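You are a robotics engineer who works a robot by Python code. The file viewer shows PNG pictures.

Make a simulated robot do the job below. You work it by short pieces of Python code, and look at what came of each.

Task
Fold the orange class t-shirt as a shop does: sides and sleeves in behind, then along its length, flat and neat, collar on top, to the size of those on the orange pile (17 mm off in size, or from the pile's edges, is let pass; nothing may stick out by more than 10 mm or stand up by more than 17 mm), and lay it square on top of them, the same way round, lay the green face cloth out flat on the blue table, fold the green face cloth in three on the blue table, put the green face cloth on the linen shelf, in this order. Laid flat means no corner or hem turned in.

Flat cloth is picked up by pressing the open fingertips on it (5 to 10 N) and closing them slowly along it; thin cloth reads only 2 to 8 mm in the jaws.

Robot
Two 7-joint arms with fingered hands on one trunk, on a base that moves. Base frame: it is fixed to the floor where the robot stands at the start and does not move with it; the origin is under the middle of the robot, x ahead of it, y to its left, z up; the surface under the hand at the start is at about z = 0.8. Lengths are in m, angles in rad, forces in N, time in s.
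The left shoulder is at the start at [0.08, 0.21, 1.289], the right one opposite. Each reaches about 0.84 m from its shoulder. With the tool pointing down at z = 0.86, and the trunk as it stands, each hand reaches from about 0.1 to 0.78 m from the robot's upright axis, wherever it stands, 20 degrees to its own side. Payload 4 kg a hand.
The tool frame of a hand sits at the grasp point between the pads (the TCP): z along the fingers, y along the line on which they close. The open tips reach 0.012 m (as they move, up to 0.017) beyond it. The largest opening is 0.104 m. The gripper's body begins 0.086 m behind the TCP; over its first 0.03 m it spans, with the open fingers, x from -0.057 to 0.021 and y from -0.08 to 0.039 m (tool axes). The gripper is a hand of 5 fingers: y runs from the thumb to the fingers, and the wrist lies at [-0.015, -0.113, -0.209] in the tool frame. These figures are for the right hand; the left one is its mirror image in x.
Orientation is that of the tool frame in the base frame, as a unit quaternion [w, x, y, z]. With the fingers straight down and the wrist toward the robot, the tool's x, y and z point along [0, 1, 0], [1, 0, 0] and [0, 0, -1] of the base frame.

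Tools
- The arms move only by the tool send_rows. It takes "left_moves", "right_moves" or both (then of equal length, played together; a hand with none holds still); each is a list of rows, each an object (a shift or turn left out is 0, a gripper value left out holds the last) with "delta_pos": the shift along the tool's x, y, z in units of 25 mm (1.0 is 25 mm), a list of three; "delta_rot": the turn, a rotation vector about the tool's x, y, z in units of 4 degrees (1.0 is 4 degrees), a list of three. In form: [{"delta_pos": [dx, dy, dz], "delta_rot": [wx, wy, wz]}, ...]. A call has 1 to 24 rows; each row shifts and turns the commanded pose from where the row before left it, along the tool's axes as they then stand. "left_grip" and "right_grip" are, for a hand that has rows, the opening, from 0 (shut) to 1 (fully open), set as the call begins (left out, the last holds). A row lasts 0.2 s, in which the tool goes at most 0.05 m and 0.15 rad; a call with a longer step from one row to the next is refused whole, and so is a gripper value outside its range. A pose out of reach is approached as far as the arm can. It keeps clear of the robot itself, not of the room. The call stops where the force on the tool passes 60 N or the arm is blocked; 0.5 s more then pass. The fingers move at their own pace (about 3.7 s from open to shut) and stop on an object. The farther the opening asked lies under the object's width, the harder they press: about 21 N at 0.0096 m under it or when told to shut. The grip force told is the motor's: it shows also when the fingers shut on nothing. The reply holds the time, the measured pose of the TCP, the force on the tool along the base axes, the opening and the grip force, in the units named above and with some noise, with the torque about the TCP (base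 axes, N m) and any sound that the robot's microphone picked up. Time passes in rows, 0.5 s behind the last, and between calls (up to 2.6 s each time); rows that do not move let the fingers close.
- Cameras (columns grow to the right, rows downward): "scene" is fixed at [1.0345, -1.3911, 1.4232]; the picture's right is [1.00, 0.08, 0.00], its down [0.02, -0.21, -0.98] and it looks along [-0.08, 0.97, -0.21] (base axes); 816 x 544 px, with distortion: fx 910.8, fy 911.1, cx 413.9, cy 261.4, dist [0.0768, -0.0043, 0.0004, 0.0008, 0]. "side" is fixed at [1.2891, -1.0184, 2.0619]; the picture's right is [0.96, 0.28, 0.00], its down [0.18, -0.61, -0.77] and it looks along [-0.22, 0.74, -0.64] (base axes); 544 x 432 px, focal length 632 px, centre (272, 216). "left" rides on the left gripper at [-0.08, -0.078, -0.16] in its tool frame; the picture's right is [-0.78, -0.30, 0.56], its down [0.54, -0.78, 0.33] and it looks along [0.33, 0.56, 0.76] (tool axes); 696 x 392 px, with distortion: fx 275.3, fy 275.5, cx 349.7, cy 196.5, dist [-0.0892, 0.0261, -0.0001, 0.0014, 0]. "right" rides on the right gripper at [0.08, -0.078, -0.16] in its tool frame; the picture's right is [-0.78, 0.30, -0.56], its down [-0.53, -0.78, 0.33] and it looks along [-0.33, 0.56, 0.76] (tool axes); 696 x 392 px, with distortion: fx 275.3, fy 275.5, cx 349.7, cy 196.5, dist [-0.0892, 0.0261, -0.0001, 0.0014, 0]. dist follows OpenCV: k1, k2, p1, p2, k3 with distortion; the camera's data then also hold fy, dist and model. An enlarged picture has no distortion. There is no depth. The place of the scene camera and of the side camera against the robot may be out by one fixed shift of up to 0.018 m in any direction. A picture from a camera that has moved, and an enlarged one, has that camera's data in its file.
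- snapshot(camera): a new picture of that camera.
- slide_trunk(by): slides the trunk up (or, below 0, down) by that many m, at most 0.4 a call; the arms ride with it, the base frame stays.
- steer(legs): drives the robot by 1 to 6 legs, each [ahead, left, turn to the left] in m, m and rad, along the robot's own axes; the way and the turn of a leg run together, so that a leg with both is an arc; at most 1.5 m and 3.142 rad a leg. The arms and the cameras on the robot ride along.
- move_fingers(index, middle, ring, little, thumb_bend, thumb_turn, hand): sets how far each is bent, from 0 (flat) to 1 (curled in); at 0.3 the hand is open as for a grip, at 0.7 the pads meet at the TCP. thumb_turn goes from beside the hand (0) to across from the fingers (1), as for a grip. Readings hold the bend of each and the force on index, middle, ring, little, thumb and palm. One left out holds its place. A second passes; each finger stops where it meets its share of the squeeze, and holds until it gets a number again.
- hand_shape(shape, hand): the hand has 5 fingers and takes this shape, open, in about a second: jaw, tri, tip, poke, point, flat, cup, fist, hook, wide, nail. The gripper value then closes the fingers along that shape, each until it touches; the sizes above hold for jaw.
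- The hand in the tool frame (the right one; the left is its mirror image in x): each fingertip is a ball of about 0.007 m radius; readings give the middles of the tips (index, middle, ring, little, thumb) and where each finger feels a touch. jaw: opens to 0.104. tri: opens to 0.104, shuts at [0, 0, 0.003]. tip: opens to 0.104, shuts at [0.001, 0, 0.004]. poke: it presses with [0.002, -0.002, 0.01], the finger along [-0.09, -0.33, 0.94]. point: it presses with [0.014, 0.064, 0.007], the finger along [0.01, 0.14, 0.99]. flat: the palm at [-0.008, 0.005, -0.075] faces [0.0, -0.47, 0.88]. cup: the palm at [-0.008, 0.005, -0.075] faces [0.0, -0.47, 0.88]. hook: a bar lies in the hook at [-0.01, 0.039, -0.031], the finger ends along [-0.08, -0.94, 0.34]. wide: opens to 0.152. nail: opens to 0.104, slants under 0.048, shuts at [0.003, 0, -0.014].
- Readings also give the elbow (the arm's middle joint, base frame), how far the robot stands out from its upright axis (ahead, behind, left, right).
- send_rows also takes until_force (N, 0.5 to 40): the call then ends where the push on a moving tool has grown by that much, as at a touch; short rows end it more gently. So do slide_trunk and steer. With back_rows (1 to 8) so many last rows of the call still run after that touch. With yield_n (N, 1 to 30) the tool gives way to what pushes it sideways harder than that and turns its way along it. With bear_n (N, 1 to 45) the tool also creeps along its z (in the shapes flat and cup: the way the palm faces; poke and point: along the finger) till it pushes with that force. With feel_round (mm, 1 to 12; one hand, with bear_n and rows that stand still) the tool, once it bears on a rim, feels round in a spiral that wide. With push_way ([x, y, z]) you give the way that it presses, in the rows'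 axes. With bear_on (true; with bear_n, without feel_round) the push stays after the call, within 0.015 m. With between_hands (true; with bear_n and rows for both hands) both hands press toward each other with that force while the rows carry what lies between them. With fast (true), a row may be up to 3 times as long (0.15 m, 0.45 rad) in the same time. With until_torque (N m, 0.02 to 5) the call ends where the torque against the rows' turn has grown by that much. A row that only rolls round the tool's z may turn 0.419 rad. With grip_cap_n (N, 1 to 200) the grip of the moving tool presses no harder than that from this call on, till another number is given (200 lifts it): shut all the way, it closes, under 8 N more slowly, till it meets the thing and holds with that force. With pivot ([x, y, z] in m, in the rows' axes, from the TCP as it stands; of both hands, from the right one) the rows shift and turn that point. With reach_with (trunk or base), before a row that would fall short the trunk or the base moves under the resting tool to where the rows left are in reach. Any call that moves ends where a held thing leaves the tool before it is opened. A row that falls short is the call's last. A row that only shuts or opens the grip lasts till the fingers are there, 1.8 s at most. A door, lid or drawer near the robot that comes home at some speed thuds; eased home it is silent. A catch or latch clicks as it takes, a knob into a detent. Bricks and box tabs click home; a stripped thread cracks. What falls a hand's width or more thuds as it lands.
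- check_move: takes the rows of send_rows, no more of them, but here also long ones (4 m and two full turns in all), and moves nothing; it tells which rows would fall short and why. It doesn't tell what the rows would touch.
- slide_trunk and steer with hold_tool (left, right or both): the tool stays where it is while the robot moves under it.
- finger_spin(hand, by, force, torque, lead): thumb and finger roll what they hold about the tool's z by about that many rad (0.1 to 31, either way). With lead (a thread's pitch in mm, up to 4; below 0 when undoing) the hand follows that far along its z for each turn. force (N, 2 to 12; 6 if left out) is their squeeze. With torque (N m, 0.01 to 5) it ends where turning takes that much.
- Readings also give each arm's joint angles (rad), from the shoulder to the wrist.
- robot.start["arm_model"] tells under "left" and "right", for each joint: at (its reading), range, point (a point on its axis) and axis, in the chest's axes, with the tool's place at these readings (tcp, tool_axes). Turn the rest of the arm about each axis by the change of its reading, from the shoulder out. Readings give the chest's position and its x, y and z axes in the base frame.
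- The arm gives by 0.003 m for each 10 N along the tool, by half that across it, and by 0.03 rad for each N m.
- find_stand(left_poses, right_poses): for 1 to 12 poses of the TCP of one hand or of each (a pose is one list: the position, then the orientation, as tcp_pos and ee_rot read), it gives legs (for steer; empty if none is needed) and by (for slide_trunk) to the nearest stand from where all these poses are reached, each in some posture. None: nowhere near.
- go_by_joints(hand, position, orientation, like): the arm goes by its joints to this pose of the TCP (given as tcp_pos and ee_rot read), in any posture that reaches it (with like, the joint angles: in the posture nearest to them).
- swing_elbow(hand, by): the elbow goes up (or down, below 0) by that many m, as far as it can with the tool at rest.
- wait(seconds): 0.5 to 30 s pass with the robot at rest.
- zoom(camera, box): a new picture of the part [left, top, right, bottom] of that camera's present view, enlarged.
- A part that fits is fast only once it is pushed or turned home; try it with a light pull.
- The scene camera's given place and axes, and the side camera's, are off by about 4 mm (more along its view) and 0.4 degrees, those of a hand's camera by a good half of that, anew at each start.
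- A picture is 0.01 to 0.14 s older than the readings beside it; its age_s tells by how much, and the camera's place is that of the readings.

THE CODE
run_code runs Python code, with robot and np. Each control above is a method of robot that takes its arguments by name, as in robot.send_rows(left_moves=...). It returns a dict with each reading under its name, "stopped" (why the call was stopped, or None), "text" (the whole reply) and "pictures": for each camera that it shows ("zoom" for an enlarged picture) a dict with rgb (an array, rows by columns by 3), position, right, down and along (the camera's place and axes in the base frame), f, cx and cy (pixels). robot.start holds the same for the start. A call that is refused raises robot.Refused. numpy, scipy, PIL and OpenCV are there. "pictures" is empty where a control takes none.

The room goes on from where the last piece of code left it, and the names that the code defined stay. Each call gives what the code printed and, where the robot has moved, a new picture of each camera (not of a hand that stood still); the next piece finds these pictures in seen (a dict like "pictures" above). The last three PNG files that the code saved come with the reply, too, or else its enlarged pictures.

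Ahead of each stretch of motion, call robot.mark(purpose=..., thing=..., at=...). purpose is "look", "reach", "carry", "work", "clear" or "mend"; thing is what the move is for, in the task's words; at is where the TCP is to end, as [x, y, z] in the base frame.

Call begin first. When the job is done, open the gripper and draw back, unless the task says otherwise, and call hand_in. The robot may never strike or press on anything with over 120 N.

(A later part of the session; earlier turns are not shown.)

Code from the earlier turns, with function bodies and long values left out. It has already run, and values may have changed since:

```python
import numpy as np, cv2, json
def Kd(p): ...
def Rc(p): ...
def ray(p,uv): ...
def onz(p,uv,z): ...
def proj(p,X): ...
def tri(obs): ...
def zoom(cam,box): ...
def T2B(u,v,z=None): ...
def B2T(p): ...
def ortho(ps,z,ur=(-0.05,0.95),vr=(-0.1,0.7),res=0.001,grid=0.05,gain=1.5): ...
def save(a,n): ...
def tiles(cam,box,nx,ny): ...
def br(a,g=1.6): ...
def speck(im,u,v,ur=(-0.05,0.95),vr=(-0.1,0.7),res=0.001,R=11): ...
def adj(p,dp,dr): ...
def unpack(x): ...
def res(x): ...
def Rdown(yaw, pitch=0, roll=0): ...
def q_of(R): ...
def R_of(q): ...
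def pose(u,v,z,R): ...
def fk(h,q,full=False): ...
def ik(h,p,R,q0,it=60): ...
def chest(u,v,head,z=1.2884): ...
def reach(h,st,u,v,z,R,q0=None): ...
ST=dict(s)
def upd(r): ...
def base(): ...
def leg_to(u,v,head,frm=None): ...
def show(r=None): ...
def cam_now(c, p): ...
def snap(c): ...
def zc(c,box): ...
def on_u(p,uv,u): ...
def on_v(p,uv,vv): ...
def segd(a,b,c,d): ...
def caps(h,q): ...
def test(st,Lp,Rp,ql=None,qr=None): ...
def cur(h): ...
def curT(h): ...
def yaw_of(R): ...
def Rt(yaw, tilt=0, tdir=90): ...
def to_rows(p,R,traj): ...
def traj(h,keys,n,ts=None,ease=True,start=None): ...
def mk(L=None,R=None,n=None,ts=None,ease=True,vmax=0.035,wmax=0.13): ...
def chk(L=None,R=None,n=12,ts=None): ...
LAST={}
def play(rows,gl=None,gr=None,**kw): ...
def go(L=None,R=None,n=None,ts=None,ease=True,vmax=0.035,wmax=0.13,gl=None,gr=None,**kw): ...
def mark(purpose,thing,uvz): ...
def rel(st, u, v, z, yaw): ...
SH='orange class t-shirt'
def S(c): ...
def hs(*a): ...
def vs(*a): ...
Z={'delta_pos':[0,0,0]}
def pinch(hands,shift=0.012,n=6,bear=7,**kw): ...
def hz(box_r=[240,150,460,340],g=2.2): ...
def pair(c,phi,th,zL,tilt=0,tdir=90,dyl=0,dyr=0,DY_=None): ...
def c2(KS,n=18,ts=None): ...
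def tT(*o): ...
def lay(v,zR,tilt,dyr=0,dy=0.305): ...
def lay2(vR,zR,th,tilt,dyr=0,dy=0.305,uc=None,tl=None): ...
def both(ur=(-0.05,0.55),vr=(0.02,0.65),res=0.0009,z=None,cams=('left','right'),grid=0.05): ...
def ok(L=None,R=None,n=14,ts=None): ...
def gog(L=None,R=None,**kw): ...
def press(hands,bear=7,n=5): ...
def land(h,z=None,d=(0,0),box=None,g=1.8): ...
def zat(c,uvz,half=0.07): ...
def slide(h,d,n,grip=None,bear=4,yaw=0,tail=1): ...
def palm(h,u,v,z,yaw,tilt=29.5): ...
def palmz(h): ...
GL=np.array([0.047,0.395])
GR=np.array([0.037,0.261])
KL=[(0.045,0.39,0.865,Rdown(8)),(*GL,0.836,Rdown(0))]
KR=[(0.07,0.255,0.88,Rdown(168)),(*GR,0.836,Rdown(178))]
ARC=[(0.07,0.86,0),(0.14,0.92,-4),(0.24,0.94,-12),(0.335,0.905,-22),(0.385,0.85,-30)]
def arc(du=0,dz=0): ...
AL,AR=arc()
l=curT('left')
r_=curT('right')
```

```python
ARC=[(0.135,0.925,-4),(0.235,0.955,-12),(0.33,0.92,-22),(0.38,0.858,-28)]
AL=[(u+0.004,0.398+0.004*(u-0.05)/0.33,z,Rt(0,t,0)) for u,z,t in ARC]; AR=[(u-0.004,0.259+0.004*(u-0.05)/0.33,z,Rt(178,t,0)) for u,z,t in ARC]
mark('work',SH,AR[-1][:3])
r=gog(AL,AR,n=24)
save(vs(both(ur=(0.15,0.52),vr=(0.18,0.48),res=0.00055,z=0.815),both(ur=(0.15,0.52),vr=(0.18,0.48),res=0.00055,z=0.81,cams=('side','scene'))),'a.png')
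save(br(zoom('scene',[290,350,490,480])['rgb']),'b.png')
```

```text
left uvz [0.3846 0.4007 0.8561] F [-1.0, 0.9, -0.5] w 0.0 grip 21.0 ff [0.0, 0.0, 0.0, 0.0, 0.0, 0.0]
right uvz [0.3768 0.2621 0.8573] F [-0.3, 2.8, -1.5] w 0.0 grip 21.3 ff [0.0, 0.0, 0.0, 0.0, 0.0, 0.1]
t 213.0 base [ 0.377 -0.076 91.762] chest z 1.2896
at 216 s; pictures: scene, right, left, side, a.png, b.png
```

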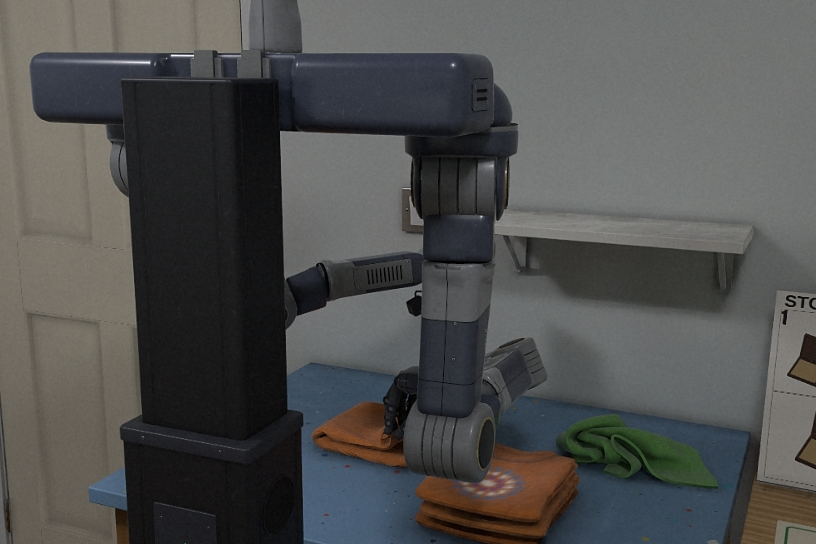

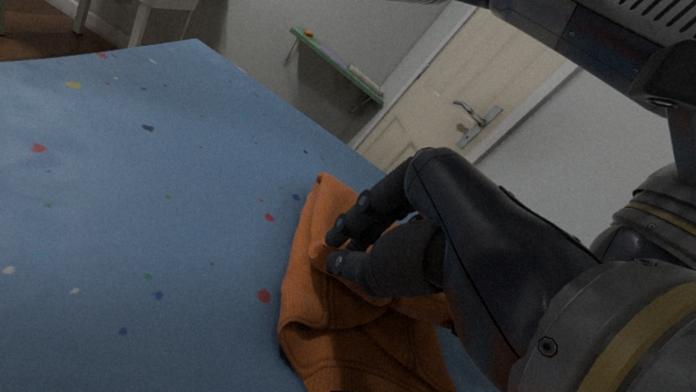

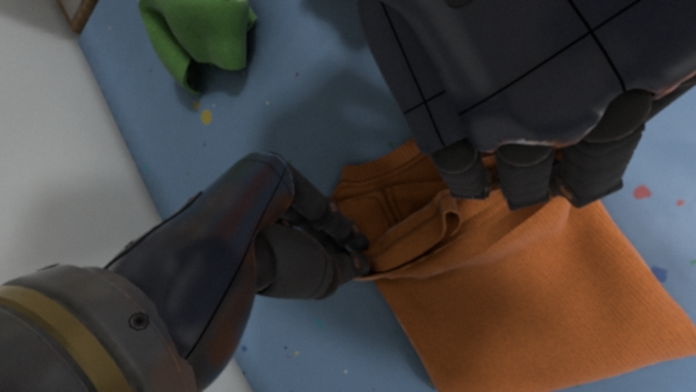

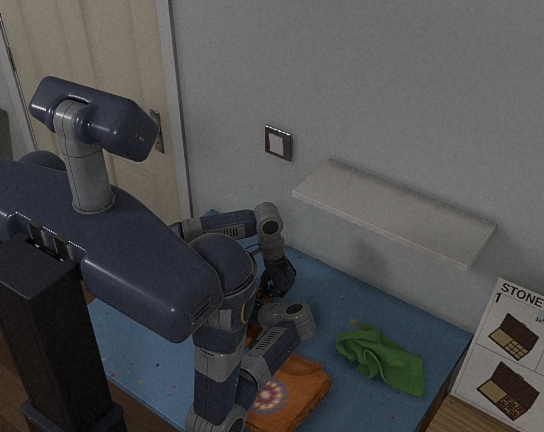

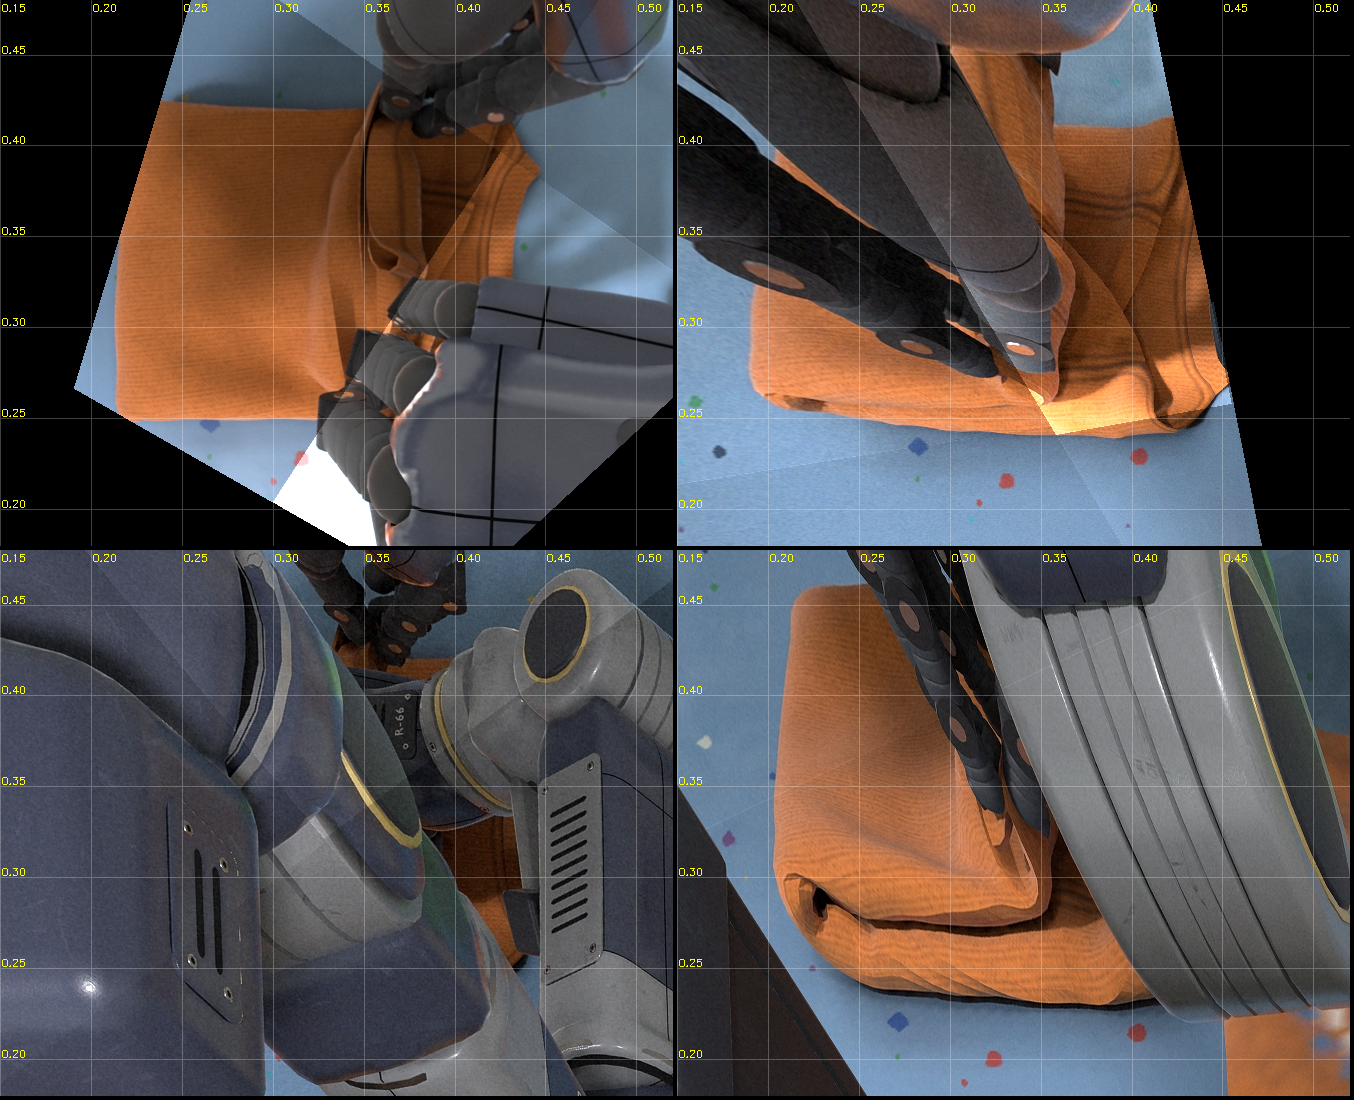

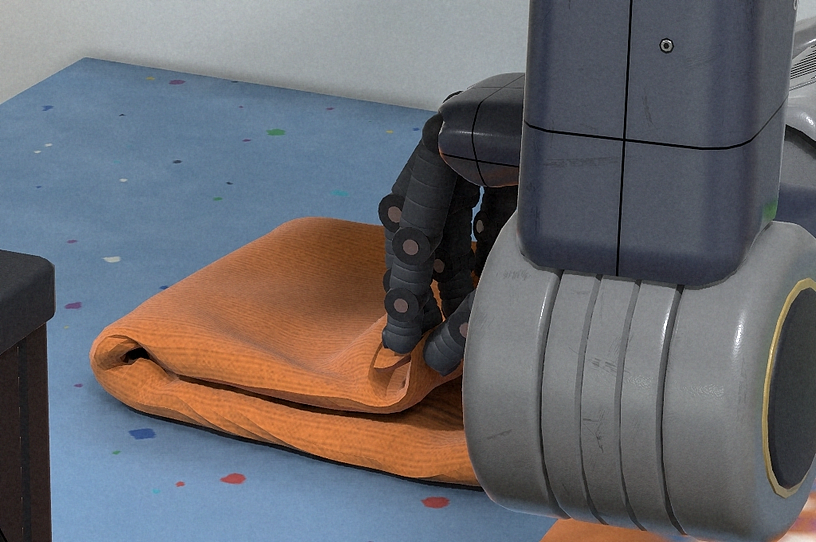

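```python
mark('work',SH,(0.396,0.262,0.836))
r=gog([(0.402,0.402,0.852,Rt(0,-30,0)),(0.406,0.403,0.836,Rt(0,-32,0))],[(0.394,0.262,0.853,Rt(178,-30,0)),(0.398,0.261,0.837,Rt(178,-32,0))],n=8)
save(hs(both(ur=(0.15,0.52),vr=(0.18,0.48),res=0.00055,z=0.818,cams=('left',)),br(zoom('scene',[290,350,490,480])['rgb'])),'a.png')
```

```text
left uvz [0.4061 0.4025 0.8366] F [-1.1, 0.0, 0.0] w 0.0 grip 20.8 ff [0.0, 0.1, 0.1, 0.1, 0.1, 0.1]
right uvz [0.397  0.2608 0.8368] F [0.7, 1.8, 0.3] w 0.0 grip 21.0 ff [0.1, 0.0, 0.1, 0.0, 0.1, 0.0]
t 218.9 base [ 0.377 -0.076 91.762] chest z 1.2896
at 220 s; pictures: scene, right, left, side, a.png
```

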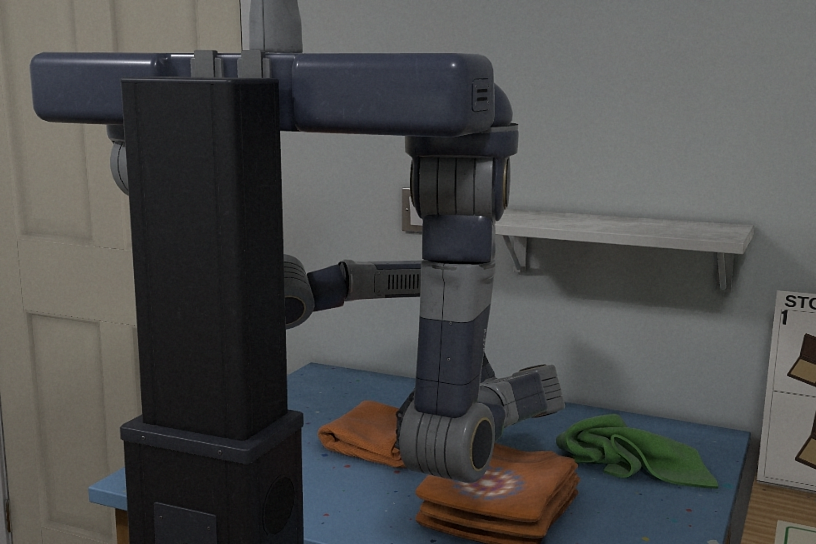

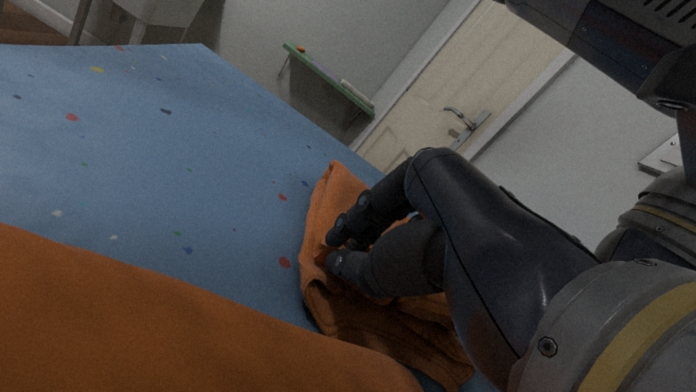

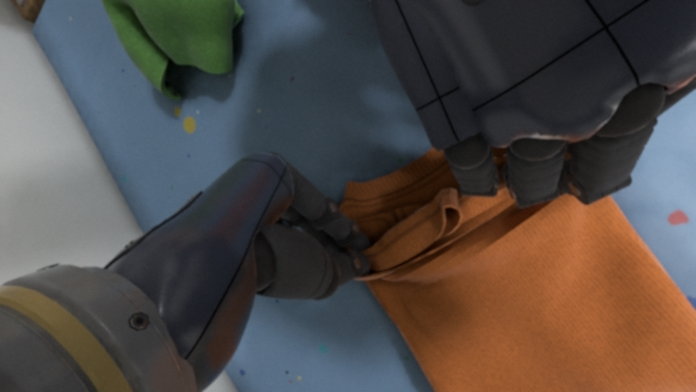

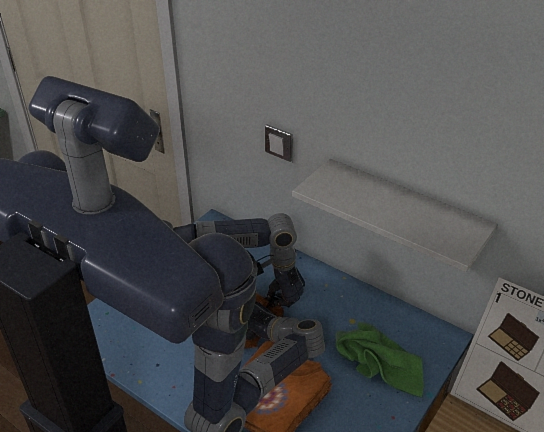

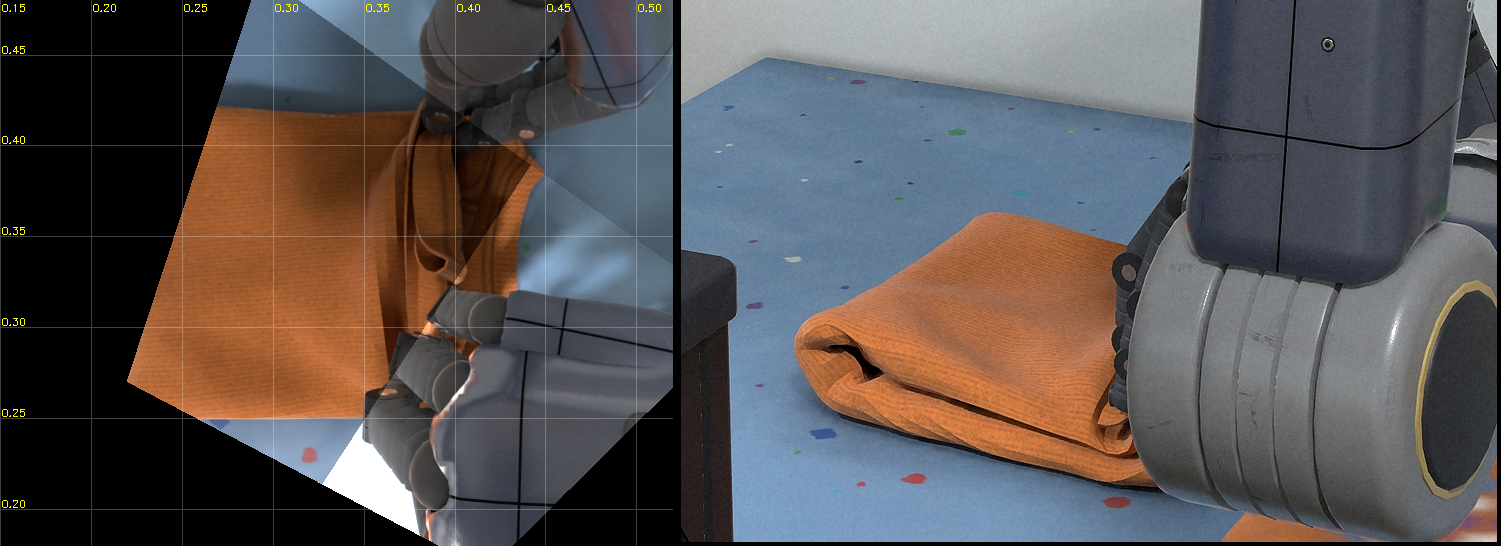

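```python
mark('clear',SH,(0.44,0.26,0.90))
go([(0.408,0.403,0.836,Rt(0,-22,0))],[(0.399,0.261,0.837,Rt(178,-22,0))],n=4,gl=0.14,gr=0.14,ease=False)
r=gog([(0.42,0.403,0.834,Rt(0,-8,0)),(0.448,0.403,0.831,Rt(0,-2,0))],[(0.411,0.261,0.835,Rt(178,-8,0)),(0.439,0.261,0.833,Rt(178,-2,0))],n=9)
r=gog([(0.447,0.403,0.87),(0.28,0.40,0.94,Rdown(20)),(0.14,0.33,0.97,Rdown(45))],[(0.438,0.261,0.875),(0.42,0.25,0.94,Rdown(160)),(0.38,0.25,0.98,Rdown(135))],ts=[0.2,0.65,1])
save(vs(both(ur=(0.15,0.52),vr=(0.18,0.48),res=0.00055,z=0.815),br(zoom('scene',[290,360,490,490])['rgb'])),'a.png')
```

```text
left uvz [0.4476 0.4034 0.8307] F [-0.4, 0.9, -1.0] w 0.0155 grip 0.0 ff [0.0, 0.0, 0.0, 0.1, 0.1, 0.0]
right uvz [0.4389 0.2614 0.8336] F [-0.4, 3.7, 0.5] w 0.017 grip 0.1 ff [0.1, 0.0, 0.1, 0.0, 0.0, 0.0]
t 223.4 base [ 0.377 -0.076 91.762] chest z 1.2897
left uvz [0.1399 0.3299 0.9698] F [-1.1, -0.1, -0.8] w 0.0155 grip 0.1 ff [0.1, 0.1, 0.1, 0.0, 0.0, 0.1]
right uvz [0.3813 0.2492 0.9795] F [-0.2, 0.5, -0.8] w 0.017 grip 0.1 ff [0.0, 0.0, 0.0, 0.0, 0.0, 0.0]
t 228.3 base [ 0.377 -0.076 91.762] chest z 1.2897
at 228 s; pictures: scene, right, left, side, a.png
```

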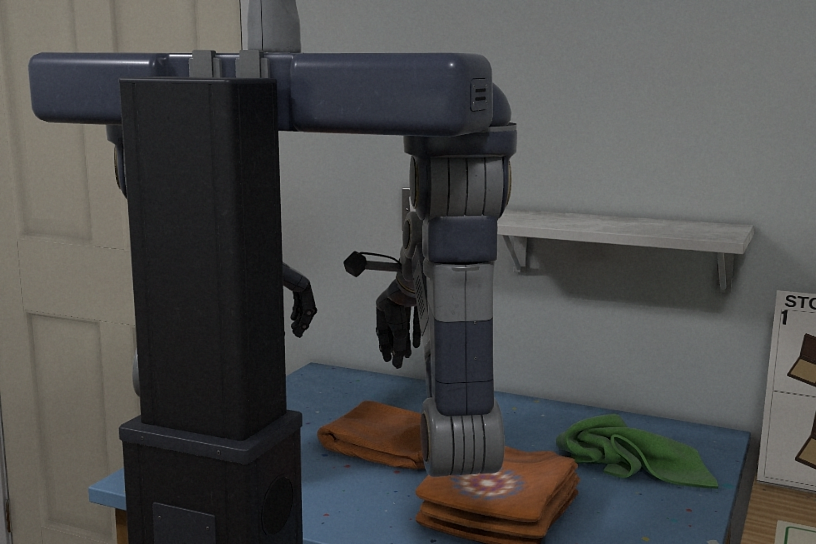

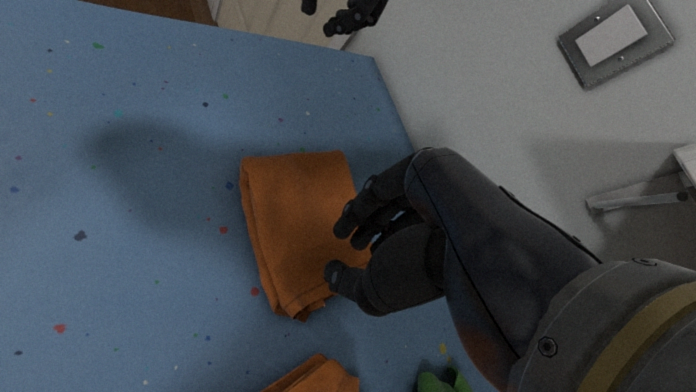

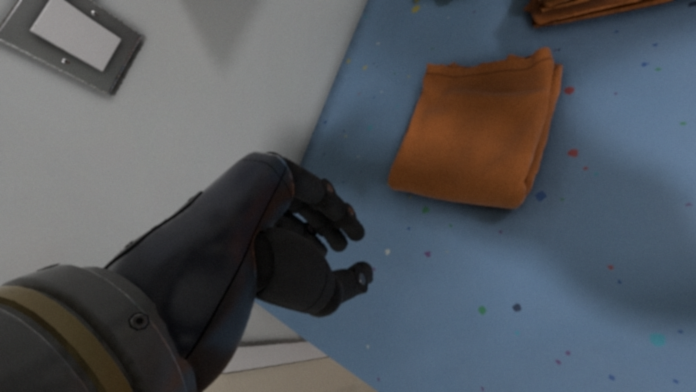

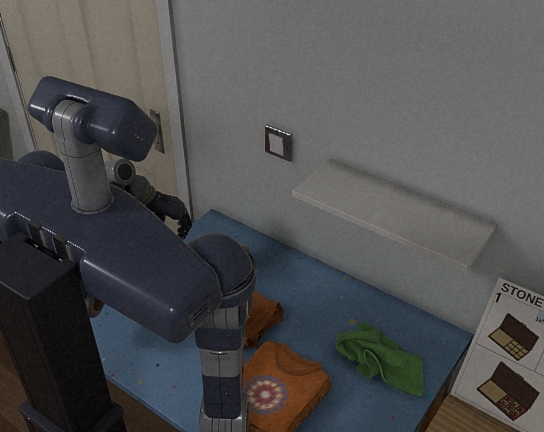

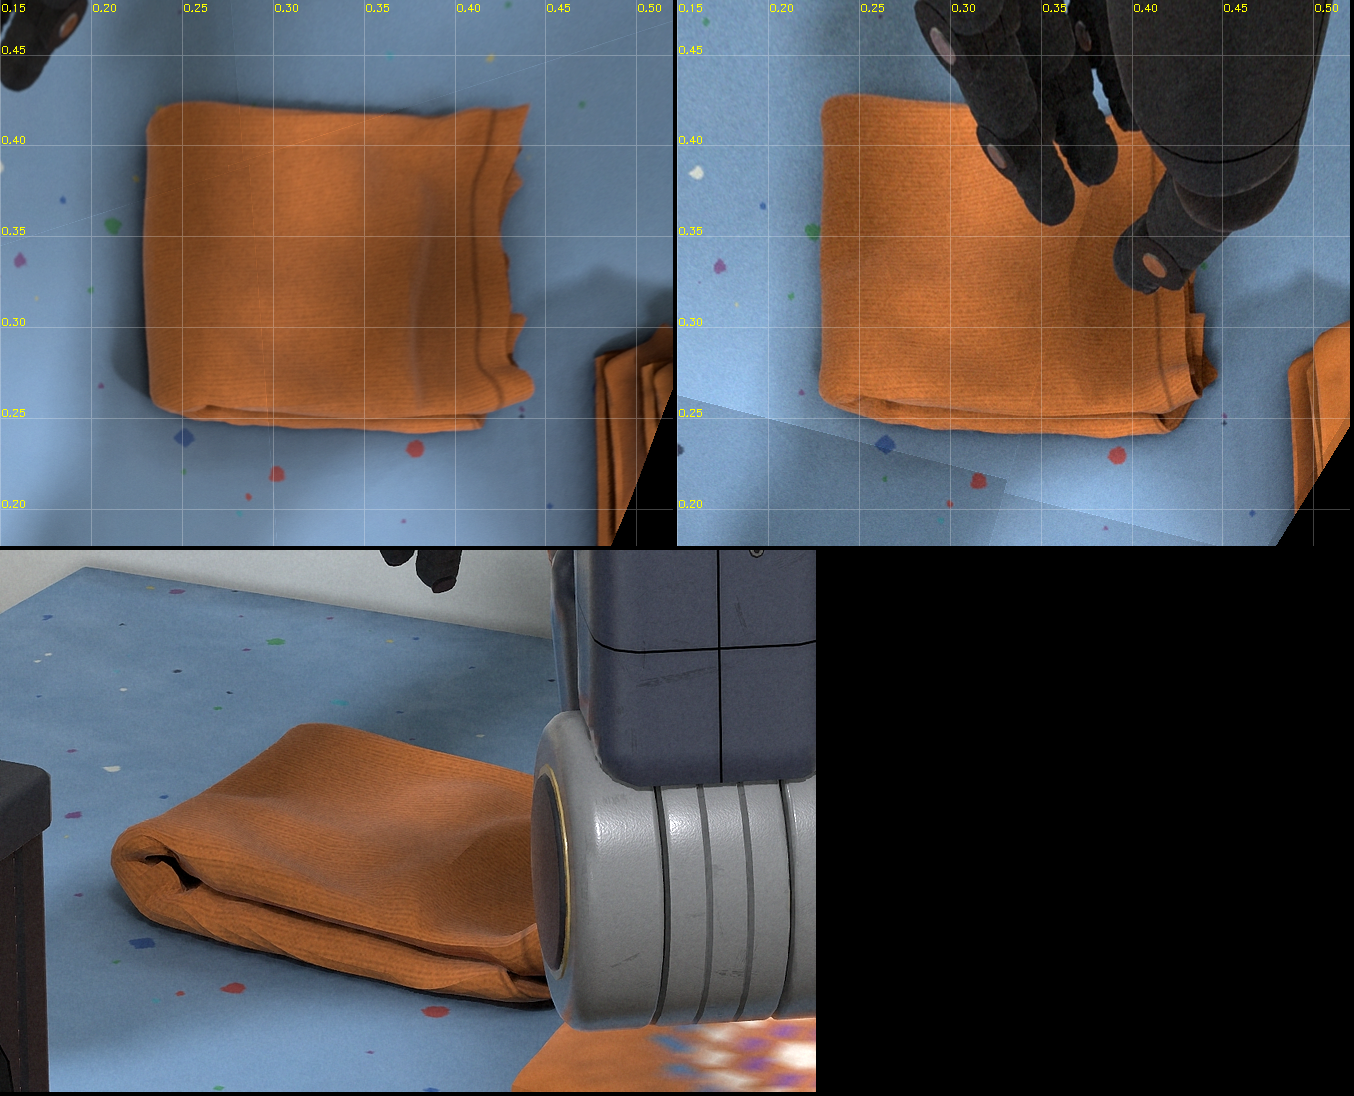

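```python
mark('reach',SH,(0.23,0.333,0.84))
r=upd(robot.steer(legs=[leg_to(0.38,-0.08,110)])); show(r)
upd(robot.hand_shape(shape='flat',hand='left'))
RS=Rt(180,-55,180)
def tcp_for(h,R,tool_pt,uvz): return (*B2T(T2B(*uvz)-R@np.array(tool_pt)),R)
fp=[0,0.039,0.004]   # finger tips' middle at an opening of 0.064
KL=[palm('left',0.22,0.20,0.93,80),palm('left',0.355,0.25,0.865,86)]
KR=[(0.27,0.32,0.95,Rt(170,-25,180)),tcp_for('right',RS,fp,(0.205,0.333,0.835))]
print(KR[-1][:3])
print(ok(KL+[palm('left',0.36,0.255,0.822,86)]*2,KR+[tcp_for('right',RS,fp,(0.21,0.333,0.807)),tcp_for('right',RS,fp,(0.265,0.333,0.807))],n=20))
```

```text
left uvz [0.0286 0.2319 0.9697] F [-1.1, -1.0, -0.5] w 0.0155 grip 0.1 ff [0.1, 0.1, 0.1, 0.0, 0.0, 0.0]
right uvz [0.2824 0.2315 0.9787] F [0.0, -0.1, 0.3] w 0.017 grip 0.0 ff [0.1, 0.1, 0.1, 0.0, 0.1, 0.0]
t 229.9 base [  0.379  -0.078 110.212] chest z 1.2897
(np.float64(0.2240928728405348), np.float64(0.3330000000000001), np.float64(0.8692412354726748))
True
at 231 s; pictures: scene, right, left, side
```

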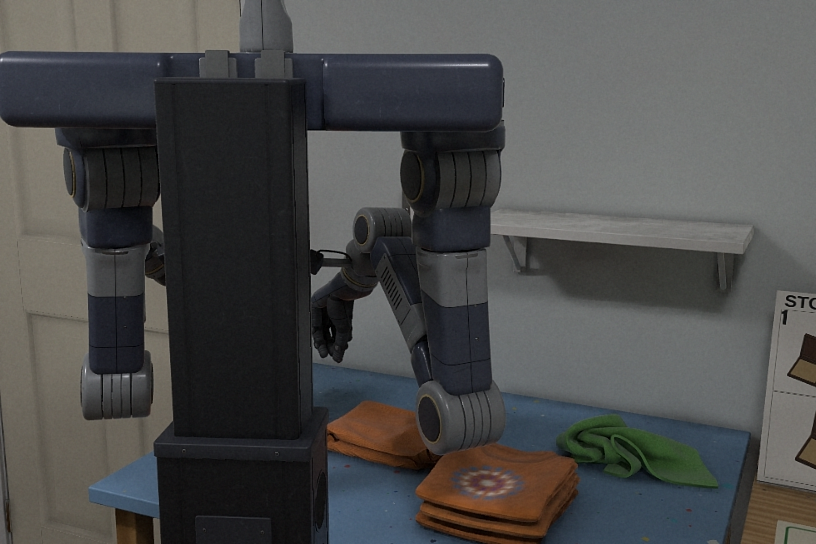

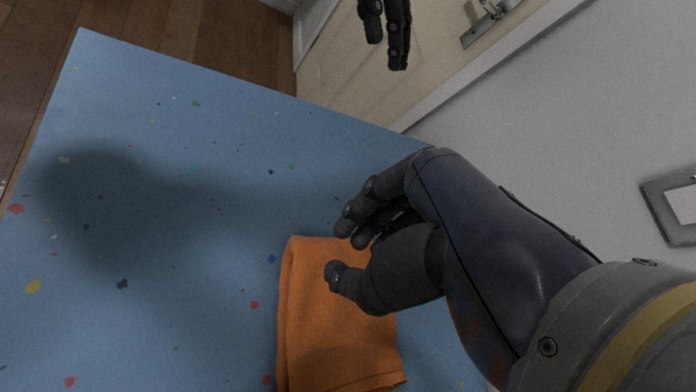

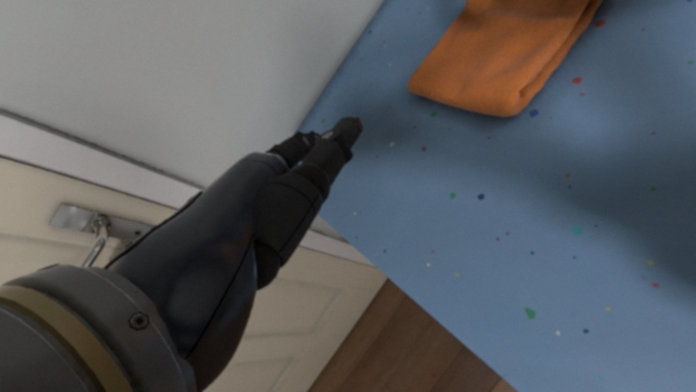

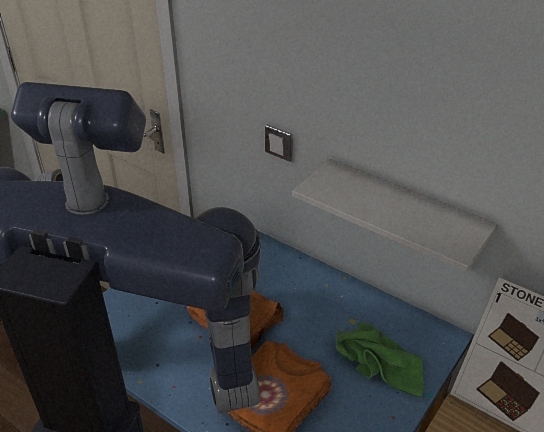

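```python
print(curT('left'),curT('right'),base())
p=snap('side'); save(p['rgb'] if isinstance(p,dict) else p,'a.png')
p=snap('scene'); save(p['rgb'] if isinstance(p,dict) else p,'b.png')
```

```text
[0.0283 0.2315 0.9698] [0.2821 0.231  0.9788] (np.float64(0.37903681879389023), np.float64(-0.07855068426568665), np.float64(110.21166961505233))
at 231 s; pictures: a.png, b.png
```

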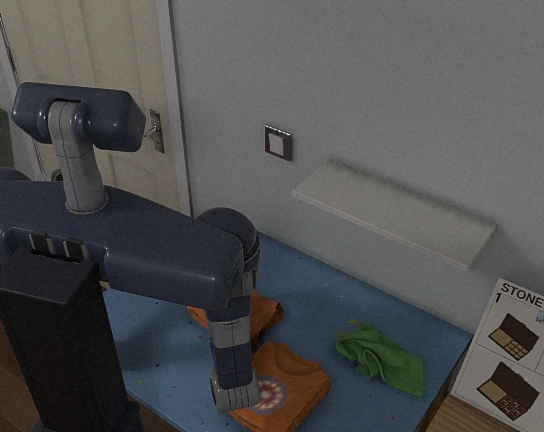

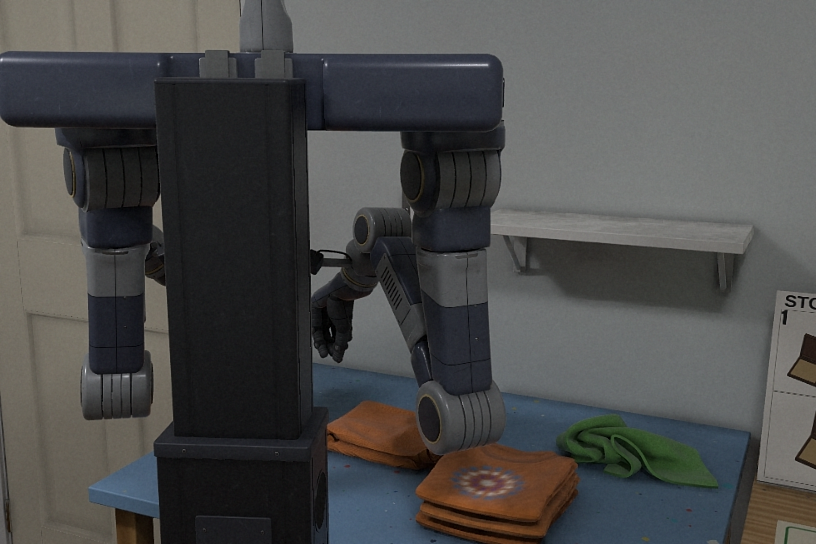

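```python
print({k:ST[k] for k in ST if k not in('pictures','text')})
save(both(ur=(0.1,0.7),vr=(0.03,0.5)),'a.png')
save(hs(br(snap('left')['rgb'],1.5),br(snap('right')['rgb'],1.8)),'b.png')
```

```text
{'stopped': None, 'time': 230.8, 'left_tcp_pos': [0.5465, 0.0555, 0.9698], 'left_ee_rot': [0.0, 0.399, 0.917, 0.003], 'left_force': [-0.6, -0.9, -0.2], 'left_wrist_torque': [0.08, -0.08, 0.13], 'left_width': 0.096, 'left_finger_force': 0.0, 'left_shape': 'flat', 'left_bend': [0.05, 0.04, 0.07, 0.11, 0.32, 0.06], 'left_finger forces': [0.1, 0.0, 0.1, 0.1, 0.0, 0.0], 'left_fingertips': [[-0.0103, 0.0911, -0.0191], [0.0108, 0.1014, -0.0136], [0.0326, 0.0896, -0.0166], [0.0568, 0.0691, -0.0291], [-0.0459, 0.054, -0.0461]], 'left_joint angles': [0.6, 0.223, -0.246, 1.957, 0.668, -1.815, -0.888], 'left_elbow': [0.528, -0.238, 0.993], 'right_tcp_pos': [0.7845, -0.0326, 0.9788], 'right_ee_rot': [-0.001, -0.369, 0.929, 0.0], 'right_force': [-0.2, -0.2, 0.3], 'right_wrist_torque': [0.03, -0.03, -0.05], 'right_width': 0.017, 'right_finger_force': 0.0, 'right_shape': 'jaw', 'right_bend': [0.65, 0.65, 0.65, 0.65, 0.63, 1.0], 'right_finger forces': [0.0, 0.1, 0.1, 0.0, 0.0, 0.0], 'right_fingertips': [[0.0057, 0.0141, 0.0039], [-0.0109, 0.0134, 0.0042], [-0.0272, 0.0152, 0.0009], [-0.0434, 0.0171, -0.0119], [-0.0002, -0.0157, 0.0031]], 'right_joint angles': [-0.525, -0.035, -0.031, 2.255, 0.119, -1.581, -0.157], 'right_elbow': [0.994, -0.299, 0.991], 'trunk travel left (down, up)': [-0.665, 0.175], 'robot x, y, heading': [0.7686, -0.3566, 1.571], 'stands out': [0.51, 0.27, 0.37, 0.3], 'chest position': [0.7681, -0.3516, 1.2897], 'chest axes': [[-0.0025, 1.0, -0.0015], [-1.0, -0.0025, -0.0004], [-0.0004, 0.0015, 1.0]], 'arm_model': {'left': {'at': [0.98018, 0.97773, -1.21929, 2.1485, 0.6723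, -1.7092, 0.758], 'range': [[-1.8675, 1.8675], [-1.15192, 2.16421], [-2.56563, 2.56563], [0.03491, 2.56563], [-2.86234, 2.86234], [-2.00713, 2.00713], [-3.00197, 3.00197]], 'point': [[0.0765, 0.2094, 0.0704], [0.0766, 0.2095, 0.0004], [0.1183, 0.2715, -0.0498], [0.1979, 0.4234, -0.1726], [0.2274, 0.3505, -0.114], [0.3273, 0.2117, -0.0028], [0.3697, 0.2118, -0.0585]], 'axis': [[-0.0026, -0.0004, 1.0], [0.8306, -0.5569, 0.0019], [-0.4632, -0.689, 0.5574], [-0.0043, -0.6272, -0.7788], [-0.4895, 0.6804, -0.5453], [-0.5464, -0.7267, -0.4163], [-0.6055, -0.0007, 0.7958]], 'slides': [False, False, False, False, False, False, False], 'tcp': [0.4418, 0.1968, -0.2115], 'tool_axes': [[-0.001, 1.0, 0.0], [1.0, 0.001, 0.0047], [0.0047, 0.0, -1.0]]}, 'right': {'at': [0.17977, 0.76864, -0.32236, 1.66522, 0.14643, -1.75196, 0.20595], 'range': [[-1.8675, 1.8675], [-1.15192, 2.16421], [-2.56563, 2.56563], [0.03491, 2.56563], [-2.86234, 2.86234], [-2.00713, 2.00713], [-3.00197, 3.00197]], 'point': [[0.0765, -0.2106, 0.0702], [0.0766, -0.2105, 0.0002], [0.1384, -0.2217, -0.0643], [0.2679, -0.2515, -0.2282], [0.316, -0.2302, -0.1454], [0.4502, -0.1893, 0.0027], [0.4925, -0.1892, -0.0531]], 'axis': [[0.0026, 0.0004, -1.0], [-0.1788, -0.9839, -0.0009], [0.6858, -0.124, -0.7172], [0.0539, -0.974, 0.22], [0.6579, 0.2004, 0.726], [0.1629, -0.979, 0.1225], [0.6048, 0.001, -0.7964]], 'slides': [False, False, False, False, False, False, False], 'tcp': [0.5644, -0.1741, -0.2061], 'tool_axes': [[0.0, 1.0, 0.0012], [1.0, 0.0, 0.0037], [0.0037, 0.0012, -1.0]]}}, 'cut short': 'leg 1', "left joints allow a turn about the tool's z of": [3.142, -1.92], "right joints allow a turn about the tool's z of": [1.047, -4.014], 'left_mean force': [-2.32, 0.03, 7.17], 'right_mean force': [1.59, 2.66, 7.27], 'left hand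 out of reach, approached as far as the arm can': "row 18 (row 18: the arm would meet the robot's body; short by 0.017 m and 0.017 rad)", 'right_touch': [[0.0094, 0.0239, 0.012], [-0.007, 0.0215, 0.0118], None, None, None], 'stopped in row 4 (right hand)': 'the held thing left the tool; the commanded pose is now the measured one'}
at 231 s; pictures: a.png, b.png
```

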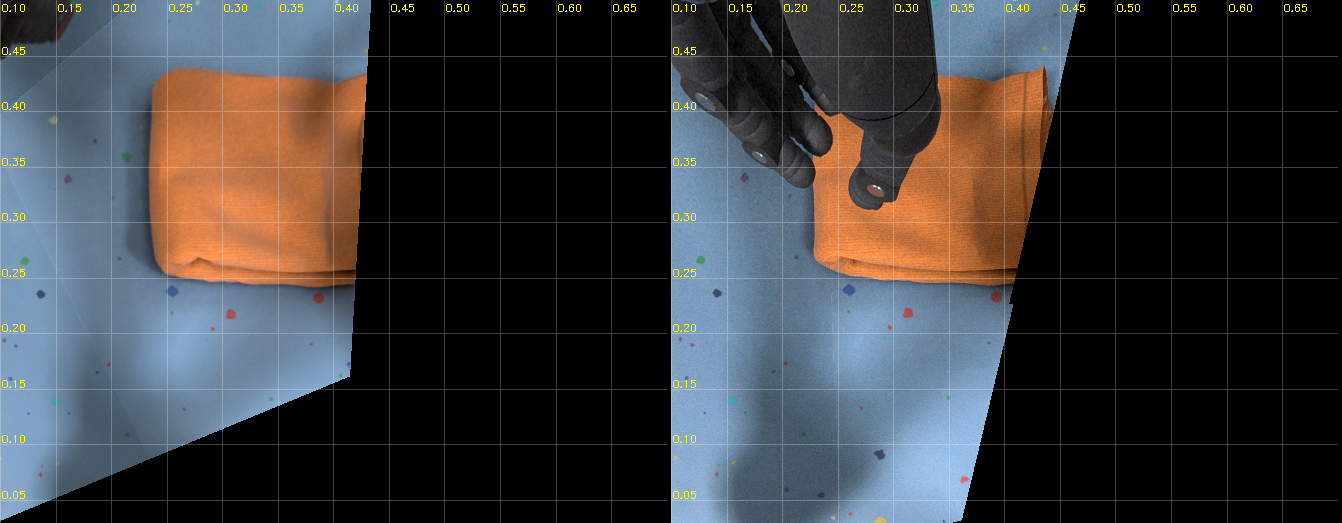

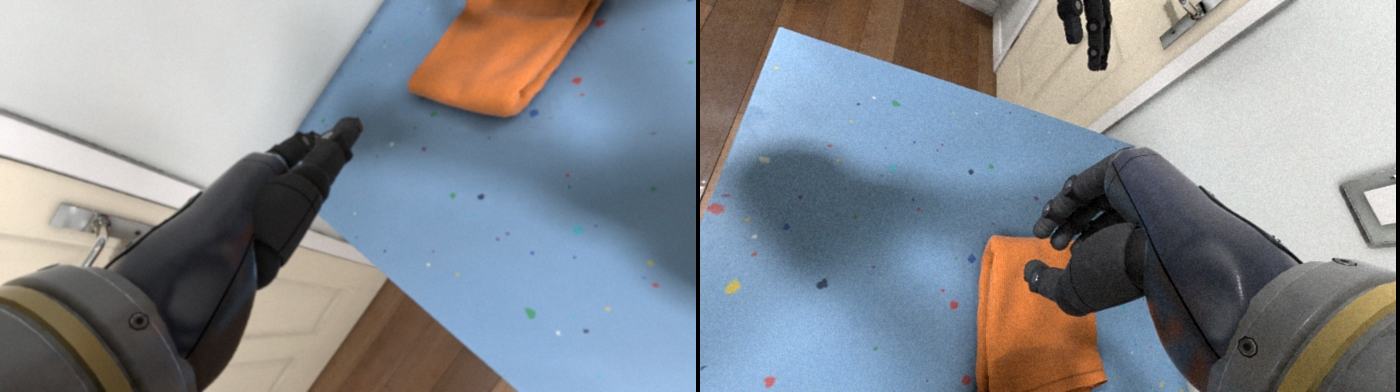

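```python
print(KL[-1][:3],KR[-1][:3])
mark('reach',SH,KR[-1][:3])
r=gog(KL,KR,gr=0.62)
print(palmz('left'), ST['right_fingertips'], B2T(np.array(ST['right_elbow'])))
```

```text
(np.float64(0.36525317751642006), np.float64(0.28194257352351765), np.float64(0.7972612050039902)) (np.float64(0.2240928728405348), np.float64(0.3330000000000001), np.float64(0.8692412354726748))
s z of: [2.094, -1.047]
trunk travel left (down, up): [-0.665, 0.175]
robot x, y, heading: [0.7686, -0.3565, 1.573]
stands out: [0.52, 0.27, 0.28, 0.3]
chest position: [0.7683, -0.353, 1.29]
chest axes: [[-0.0029, 1.0, -0.0003], [-1.0, -0.0029, -0.0002], [-0.0002, 0.0003, 1.0]]
stops so far: 1, the hardest at 86 N
stopped in row 14 (left hand): the force on the tool passed its limit at 86 N (the readings are from after the stop) (hand on the other arm); the commanded pose is now the measured one
STOPPED stopped in row 14 (left hand): the force on the tool passed its limit at 86 N (the readings are from after the stop) (hand on the other arm); the commanded pose is now the measured one
left uvz [0.3009 0.2625 0.8231] F [0.1, -0.2, 0.1] w 0.0 grip 0.0 ff [0.1, 0.0, 0.0, 0.0, 0.1, 0.1]
right uvz [0.2664 0.3443 0.904 ] F [0.6, 0.4, -1.3] w 0.068 grip 0.2 ff [0.0, 0.1, 0.0, 0.1, 0.0, 0.1]
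t 234.0 base [  0.379  -0.078 110.326] chest z 1.29
[0.2892 0.2261 0.8883] [[0.0137, 0.0669, -0.0014], [-0.0112, 0.039, 0.0036], [-0.0269, 0.0399, 0.0], [-0.0424, 0.0412, -0.0118], [-0.0006, -0.0404, 0.0037]] [0.427  0.1891 1.04  ]
at 234 s; hardest force stop 86 N; pictures: scene, right, left, side
```

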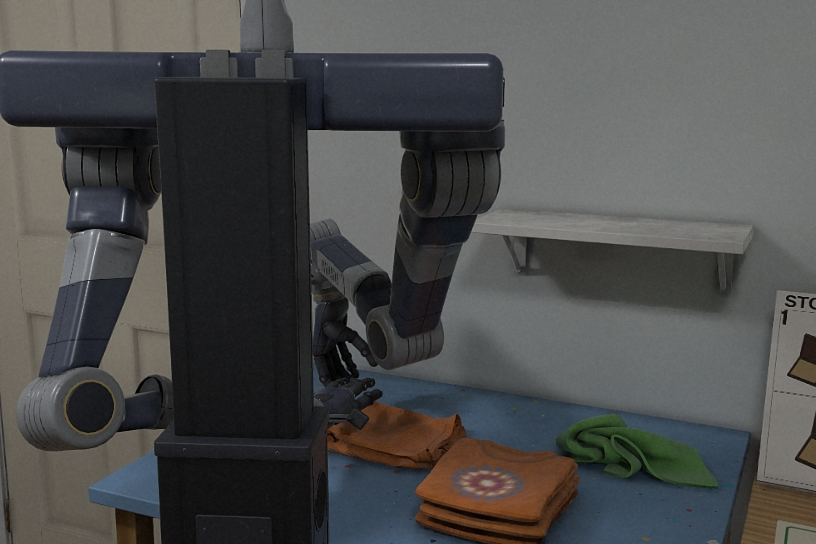

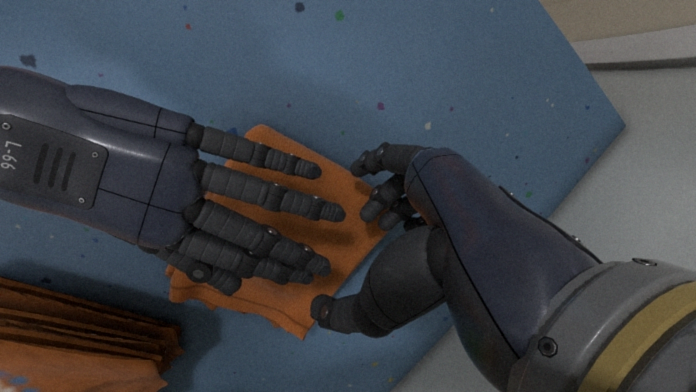

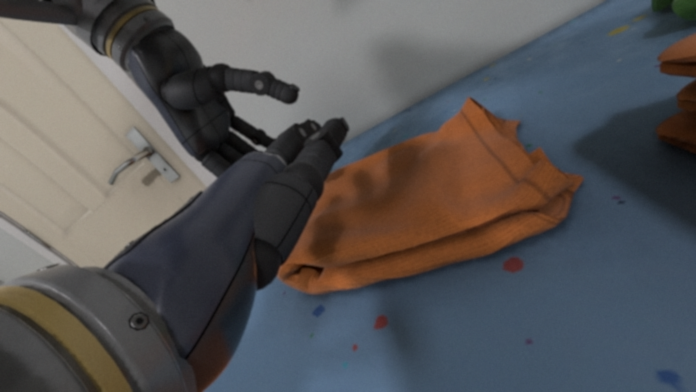

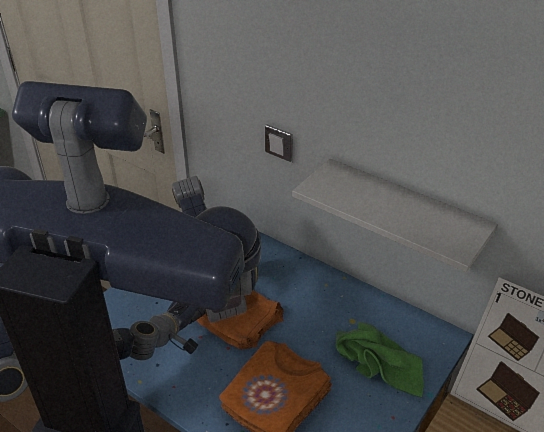

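```python
def tips(h,key=None,f=None):
    if key is None: p,R=cur(h)
    else: p,R=T2B(*key[:3]),key[3]
    return np.array([B2T(p+R@np.array(x)) for x in (f or ST[h+'_fingertips'])])
print(LAST['r']['text'])
print(tips('left')); print(tips('right'))
for h in('left','right'):
    p,R=cur(h); print(h,'axes in table',np.round([B2T(p+R[:,i])-B2T(p) for i in range(3)],3))
```

```text
time: 234.0
left_tcp_pos: [0.813, -0.0095, 0.8231]
left_ee_rot: [0.088, 0.099, 0.956, 0.262]
left_force: [0.1, -0.2, 0.1]
left_wrist_torque: [-0.11, 0.06, 0.0]
left_width: 0.0
left_finger_force: 0.0
left_shape: flat
left_bend: [0.0, 0.0, 0.0, 0.02, 0.32, 0.02]
left_finger forces: [0.1, 0.0, 0.0, 0.0, 0.1, 0.1]
left_fingertips: [[-0.0156, 0.0973, -0.0263], [-0.0075, 0.1064, -0.0199], [0.0348, 0.0984, -0.0244], [0.0542, 0.0731, -0.0335], [-0.0402, 0.0565, -0.0472]]
left_joint angles: [0.084, -0.485, -0.712, 1.557, 1.312, 0.377, -1.372]
left_elbow: [0.559, -0.428, 1.032]
right_tcp_pos: [0.8089, 0.0791, 0.904]
right_ee_rot: [0.249, -0.482, 0.775, -0.323]
right_force: [0.6, 0.4, -1.3]
right_wrist_torque: [-0.17, 0.1, -0.15]
right_width: 0.068
right_finger_force: 0.2
right_shape: jaw
right_bend: [0.26, 0.45, 0.45, 0.45, 0.47, 0.99]
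right_finger forces: [0.0, 0.1, 0.0, 0.1, 0.0, 0.1]
right_fingertips: [[0.0137, 0.0669, -0.0014], [-0.0112, 0.039, 0.0036], [-0.0269, 0.0399, 0.0], [-0.0424, 0.0412, -0.0118], [-0.0006, -0.0404, 0.0037]]
right_joint angles: [-0.464, 0.656, -0.169, 1.155, -0.065, -1.93, -0.564]
right_elbow: [0.906, -0.122, 1.04]
left joints allow a turn about the tool's z of: [2.618, -0.698]
right joints allow a turn about the tool's z of: [2.094, -1.047]
trunk travel left (down, up): [-0.665, 0.175]
robot x, y, heading: [0.7686, -0.3565, 1.573]
stands out: [0.52, 0.27, 0.28, 0.3]
chest position: [0.7683, -0.353, 1.29]
chest axes: [[-0.0029, 1.0, -0.0003], [-1.0, -0.0029, -0.0002], [-0.0002, 0.0003, 1.0]]
stops so far: 1, the hardest at 86 N
stopped in row 14 (left hand): the force on the tool passed its limit at 86 N (the readings are from after the stop) (hand on the other arm); the commanded pose is now the measured one
[[0.3    0.3322 0.8976]
 [0.2908 0.3423 0.896 ]
 [0.2501 0.3284 0.8907]
 [0.2346 0.3002 0.8831]
 [0.3298 0.2895 0.8971]]
[[0.22   0.3376 0.8543]
 [0.244  0.3594 0.8735]
 [0.2419 0.3752 0.8764]
 [0.2333 0.3907 0.8845]
 [0.296  0.3407 0.9315]]
left axes in table [[-0.987 -0.112 -0.116]
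 [-0.157  0.841  0.518]
 [ 0.04   0.53  -0.847]]
right axes in table [[-0.072 -0.995 -0.075]
 [-0.663  0.104 -0.741]
 [ 0.745 -0.004 -0.667]]
at 234 s; pictures: none, as the robot has not moved
```

```python
def handpts(h,p,R,f=None):
    f=np.array(f or ST[h+'_fingertips']); s=1 if h=='right' else -1
    kn=[np.array([s*x,0.035,-0.07]) for x in (0.008,-0.01,-0.028,-0.045)]+[np.array([s*0.0,-0.035,-0.08])]
    P=[a+(b-a)*t for a,b in zip(f,kn) for t in np.linspace(0,1,6)]
    P+=[np.array([s*x,y,z]) for x in(0.01,-0.018,-0.045) for y,z in((0.02,-0.09),(-0.02,-0.11),(-0.05,-0.14),(-0.08,-0.175))]
    P+=[np.array([s*0.08,-0.078,-0.16]),np.array([-s*0.015,-0.113,-0.209])]
    return p+np.array(P)@R.T
def gap(L=None,R=None,n=20,ts=None):
    a=traj('left',L,n,ts) if L else [cur('left')]*n; b=traj('right',R,n,ts) if R else [cur('right')]*n
    return np.round([np.linalg.norm(handpts('left',*x)[:,None]-handpts('right',*y)[None],axis=2).min() for x,y in zip(a,b)],3)
KL=[palm('left',0.325,0.235,0.862,80),palm('left',0.355,0.27,0.835,80)]
print(gap(KL))
mark('mend',SH,KL[-1][:3])
r=gog(KL,None,vmax=0.02)
r=upd(robot.send_rows(left_moves=[Z]*6,bear_n=5,bear_on=True)); show(r); print(palmz('left')); print(tips('left')); print(tips('right'))
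```

```text
[0.035 0.035 0.036 0.038 0.042 0.047 0.053 0.056 0.059 0.064 0.067 0.07  0.073 0.075 0.078 0.081 0.083 0.085 0.088 0.089]
left uvz [0.367  0.2967 0.7606] F [-1.0, -1.6, -0.4] w 0.096 grip 0.0 ff [0.0, 0.0, 0.0, 0.0, 0.1, 0.1]
right uvz [0.2664 0.346  0.9028] F [1.2, 0.0, -0.2] w 0.0646 grip 0.0 ff [0.0, 0.0, 0.1, 0.1, 0.0, 0.0]
t 235.9 base [  0.379  -0.078 110.212] chest z 1.2902
left uvz [0.3673 0.2969 0.7522] F [-0.3, -0.2, 2.0] w 0.096 grip 0.1 ff [0.1, 0.1, 0.0, 0.1, 0.0, 0.0]
right uvz [0.2665 0.3459 0.9028] F [1.4, 0.2, 0.3] w 0.0646 grip 0.1 ff [0.1, 0.1, 0.0, 0.1, 0.1, 0.0]
t 237.7 base [  0.379  -0.078 110.212] chest z 1.29
[0.3548 0.2681 0.821 ]
[[0.3971 0.3652 0.8187]
 [0.3793 0.3808 0.8199]
 [0.3561 0.3774 0.8207]
 [0.3271 0.3571 0.8204]
 [0.4152 0.314  0.8189]]
[[0.243  0.3435 0.8701]
 [0.244  0.3606 0.8722]
 [0.2418 0.3764 0.8749]
 [0.2333 0.3921 0.8828]
 [0.2961 0.3427 0.9303]]
at 238 s; pictures: scene, right, left, side
```

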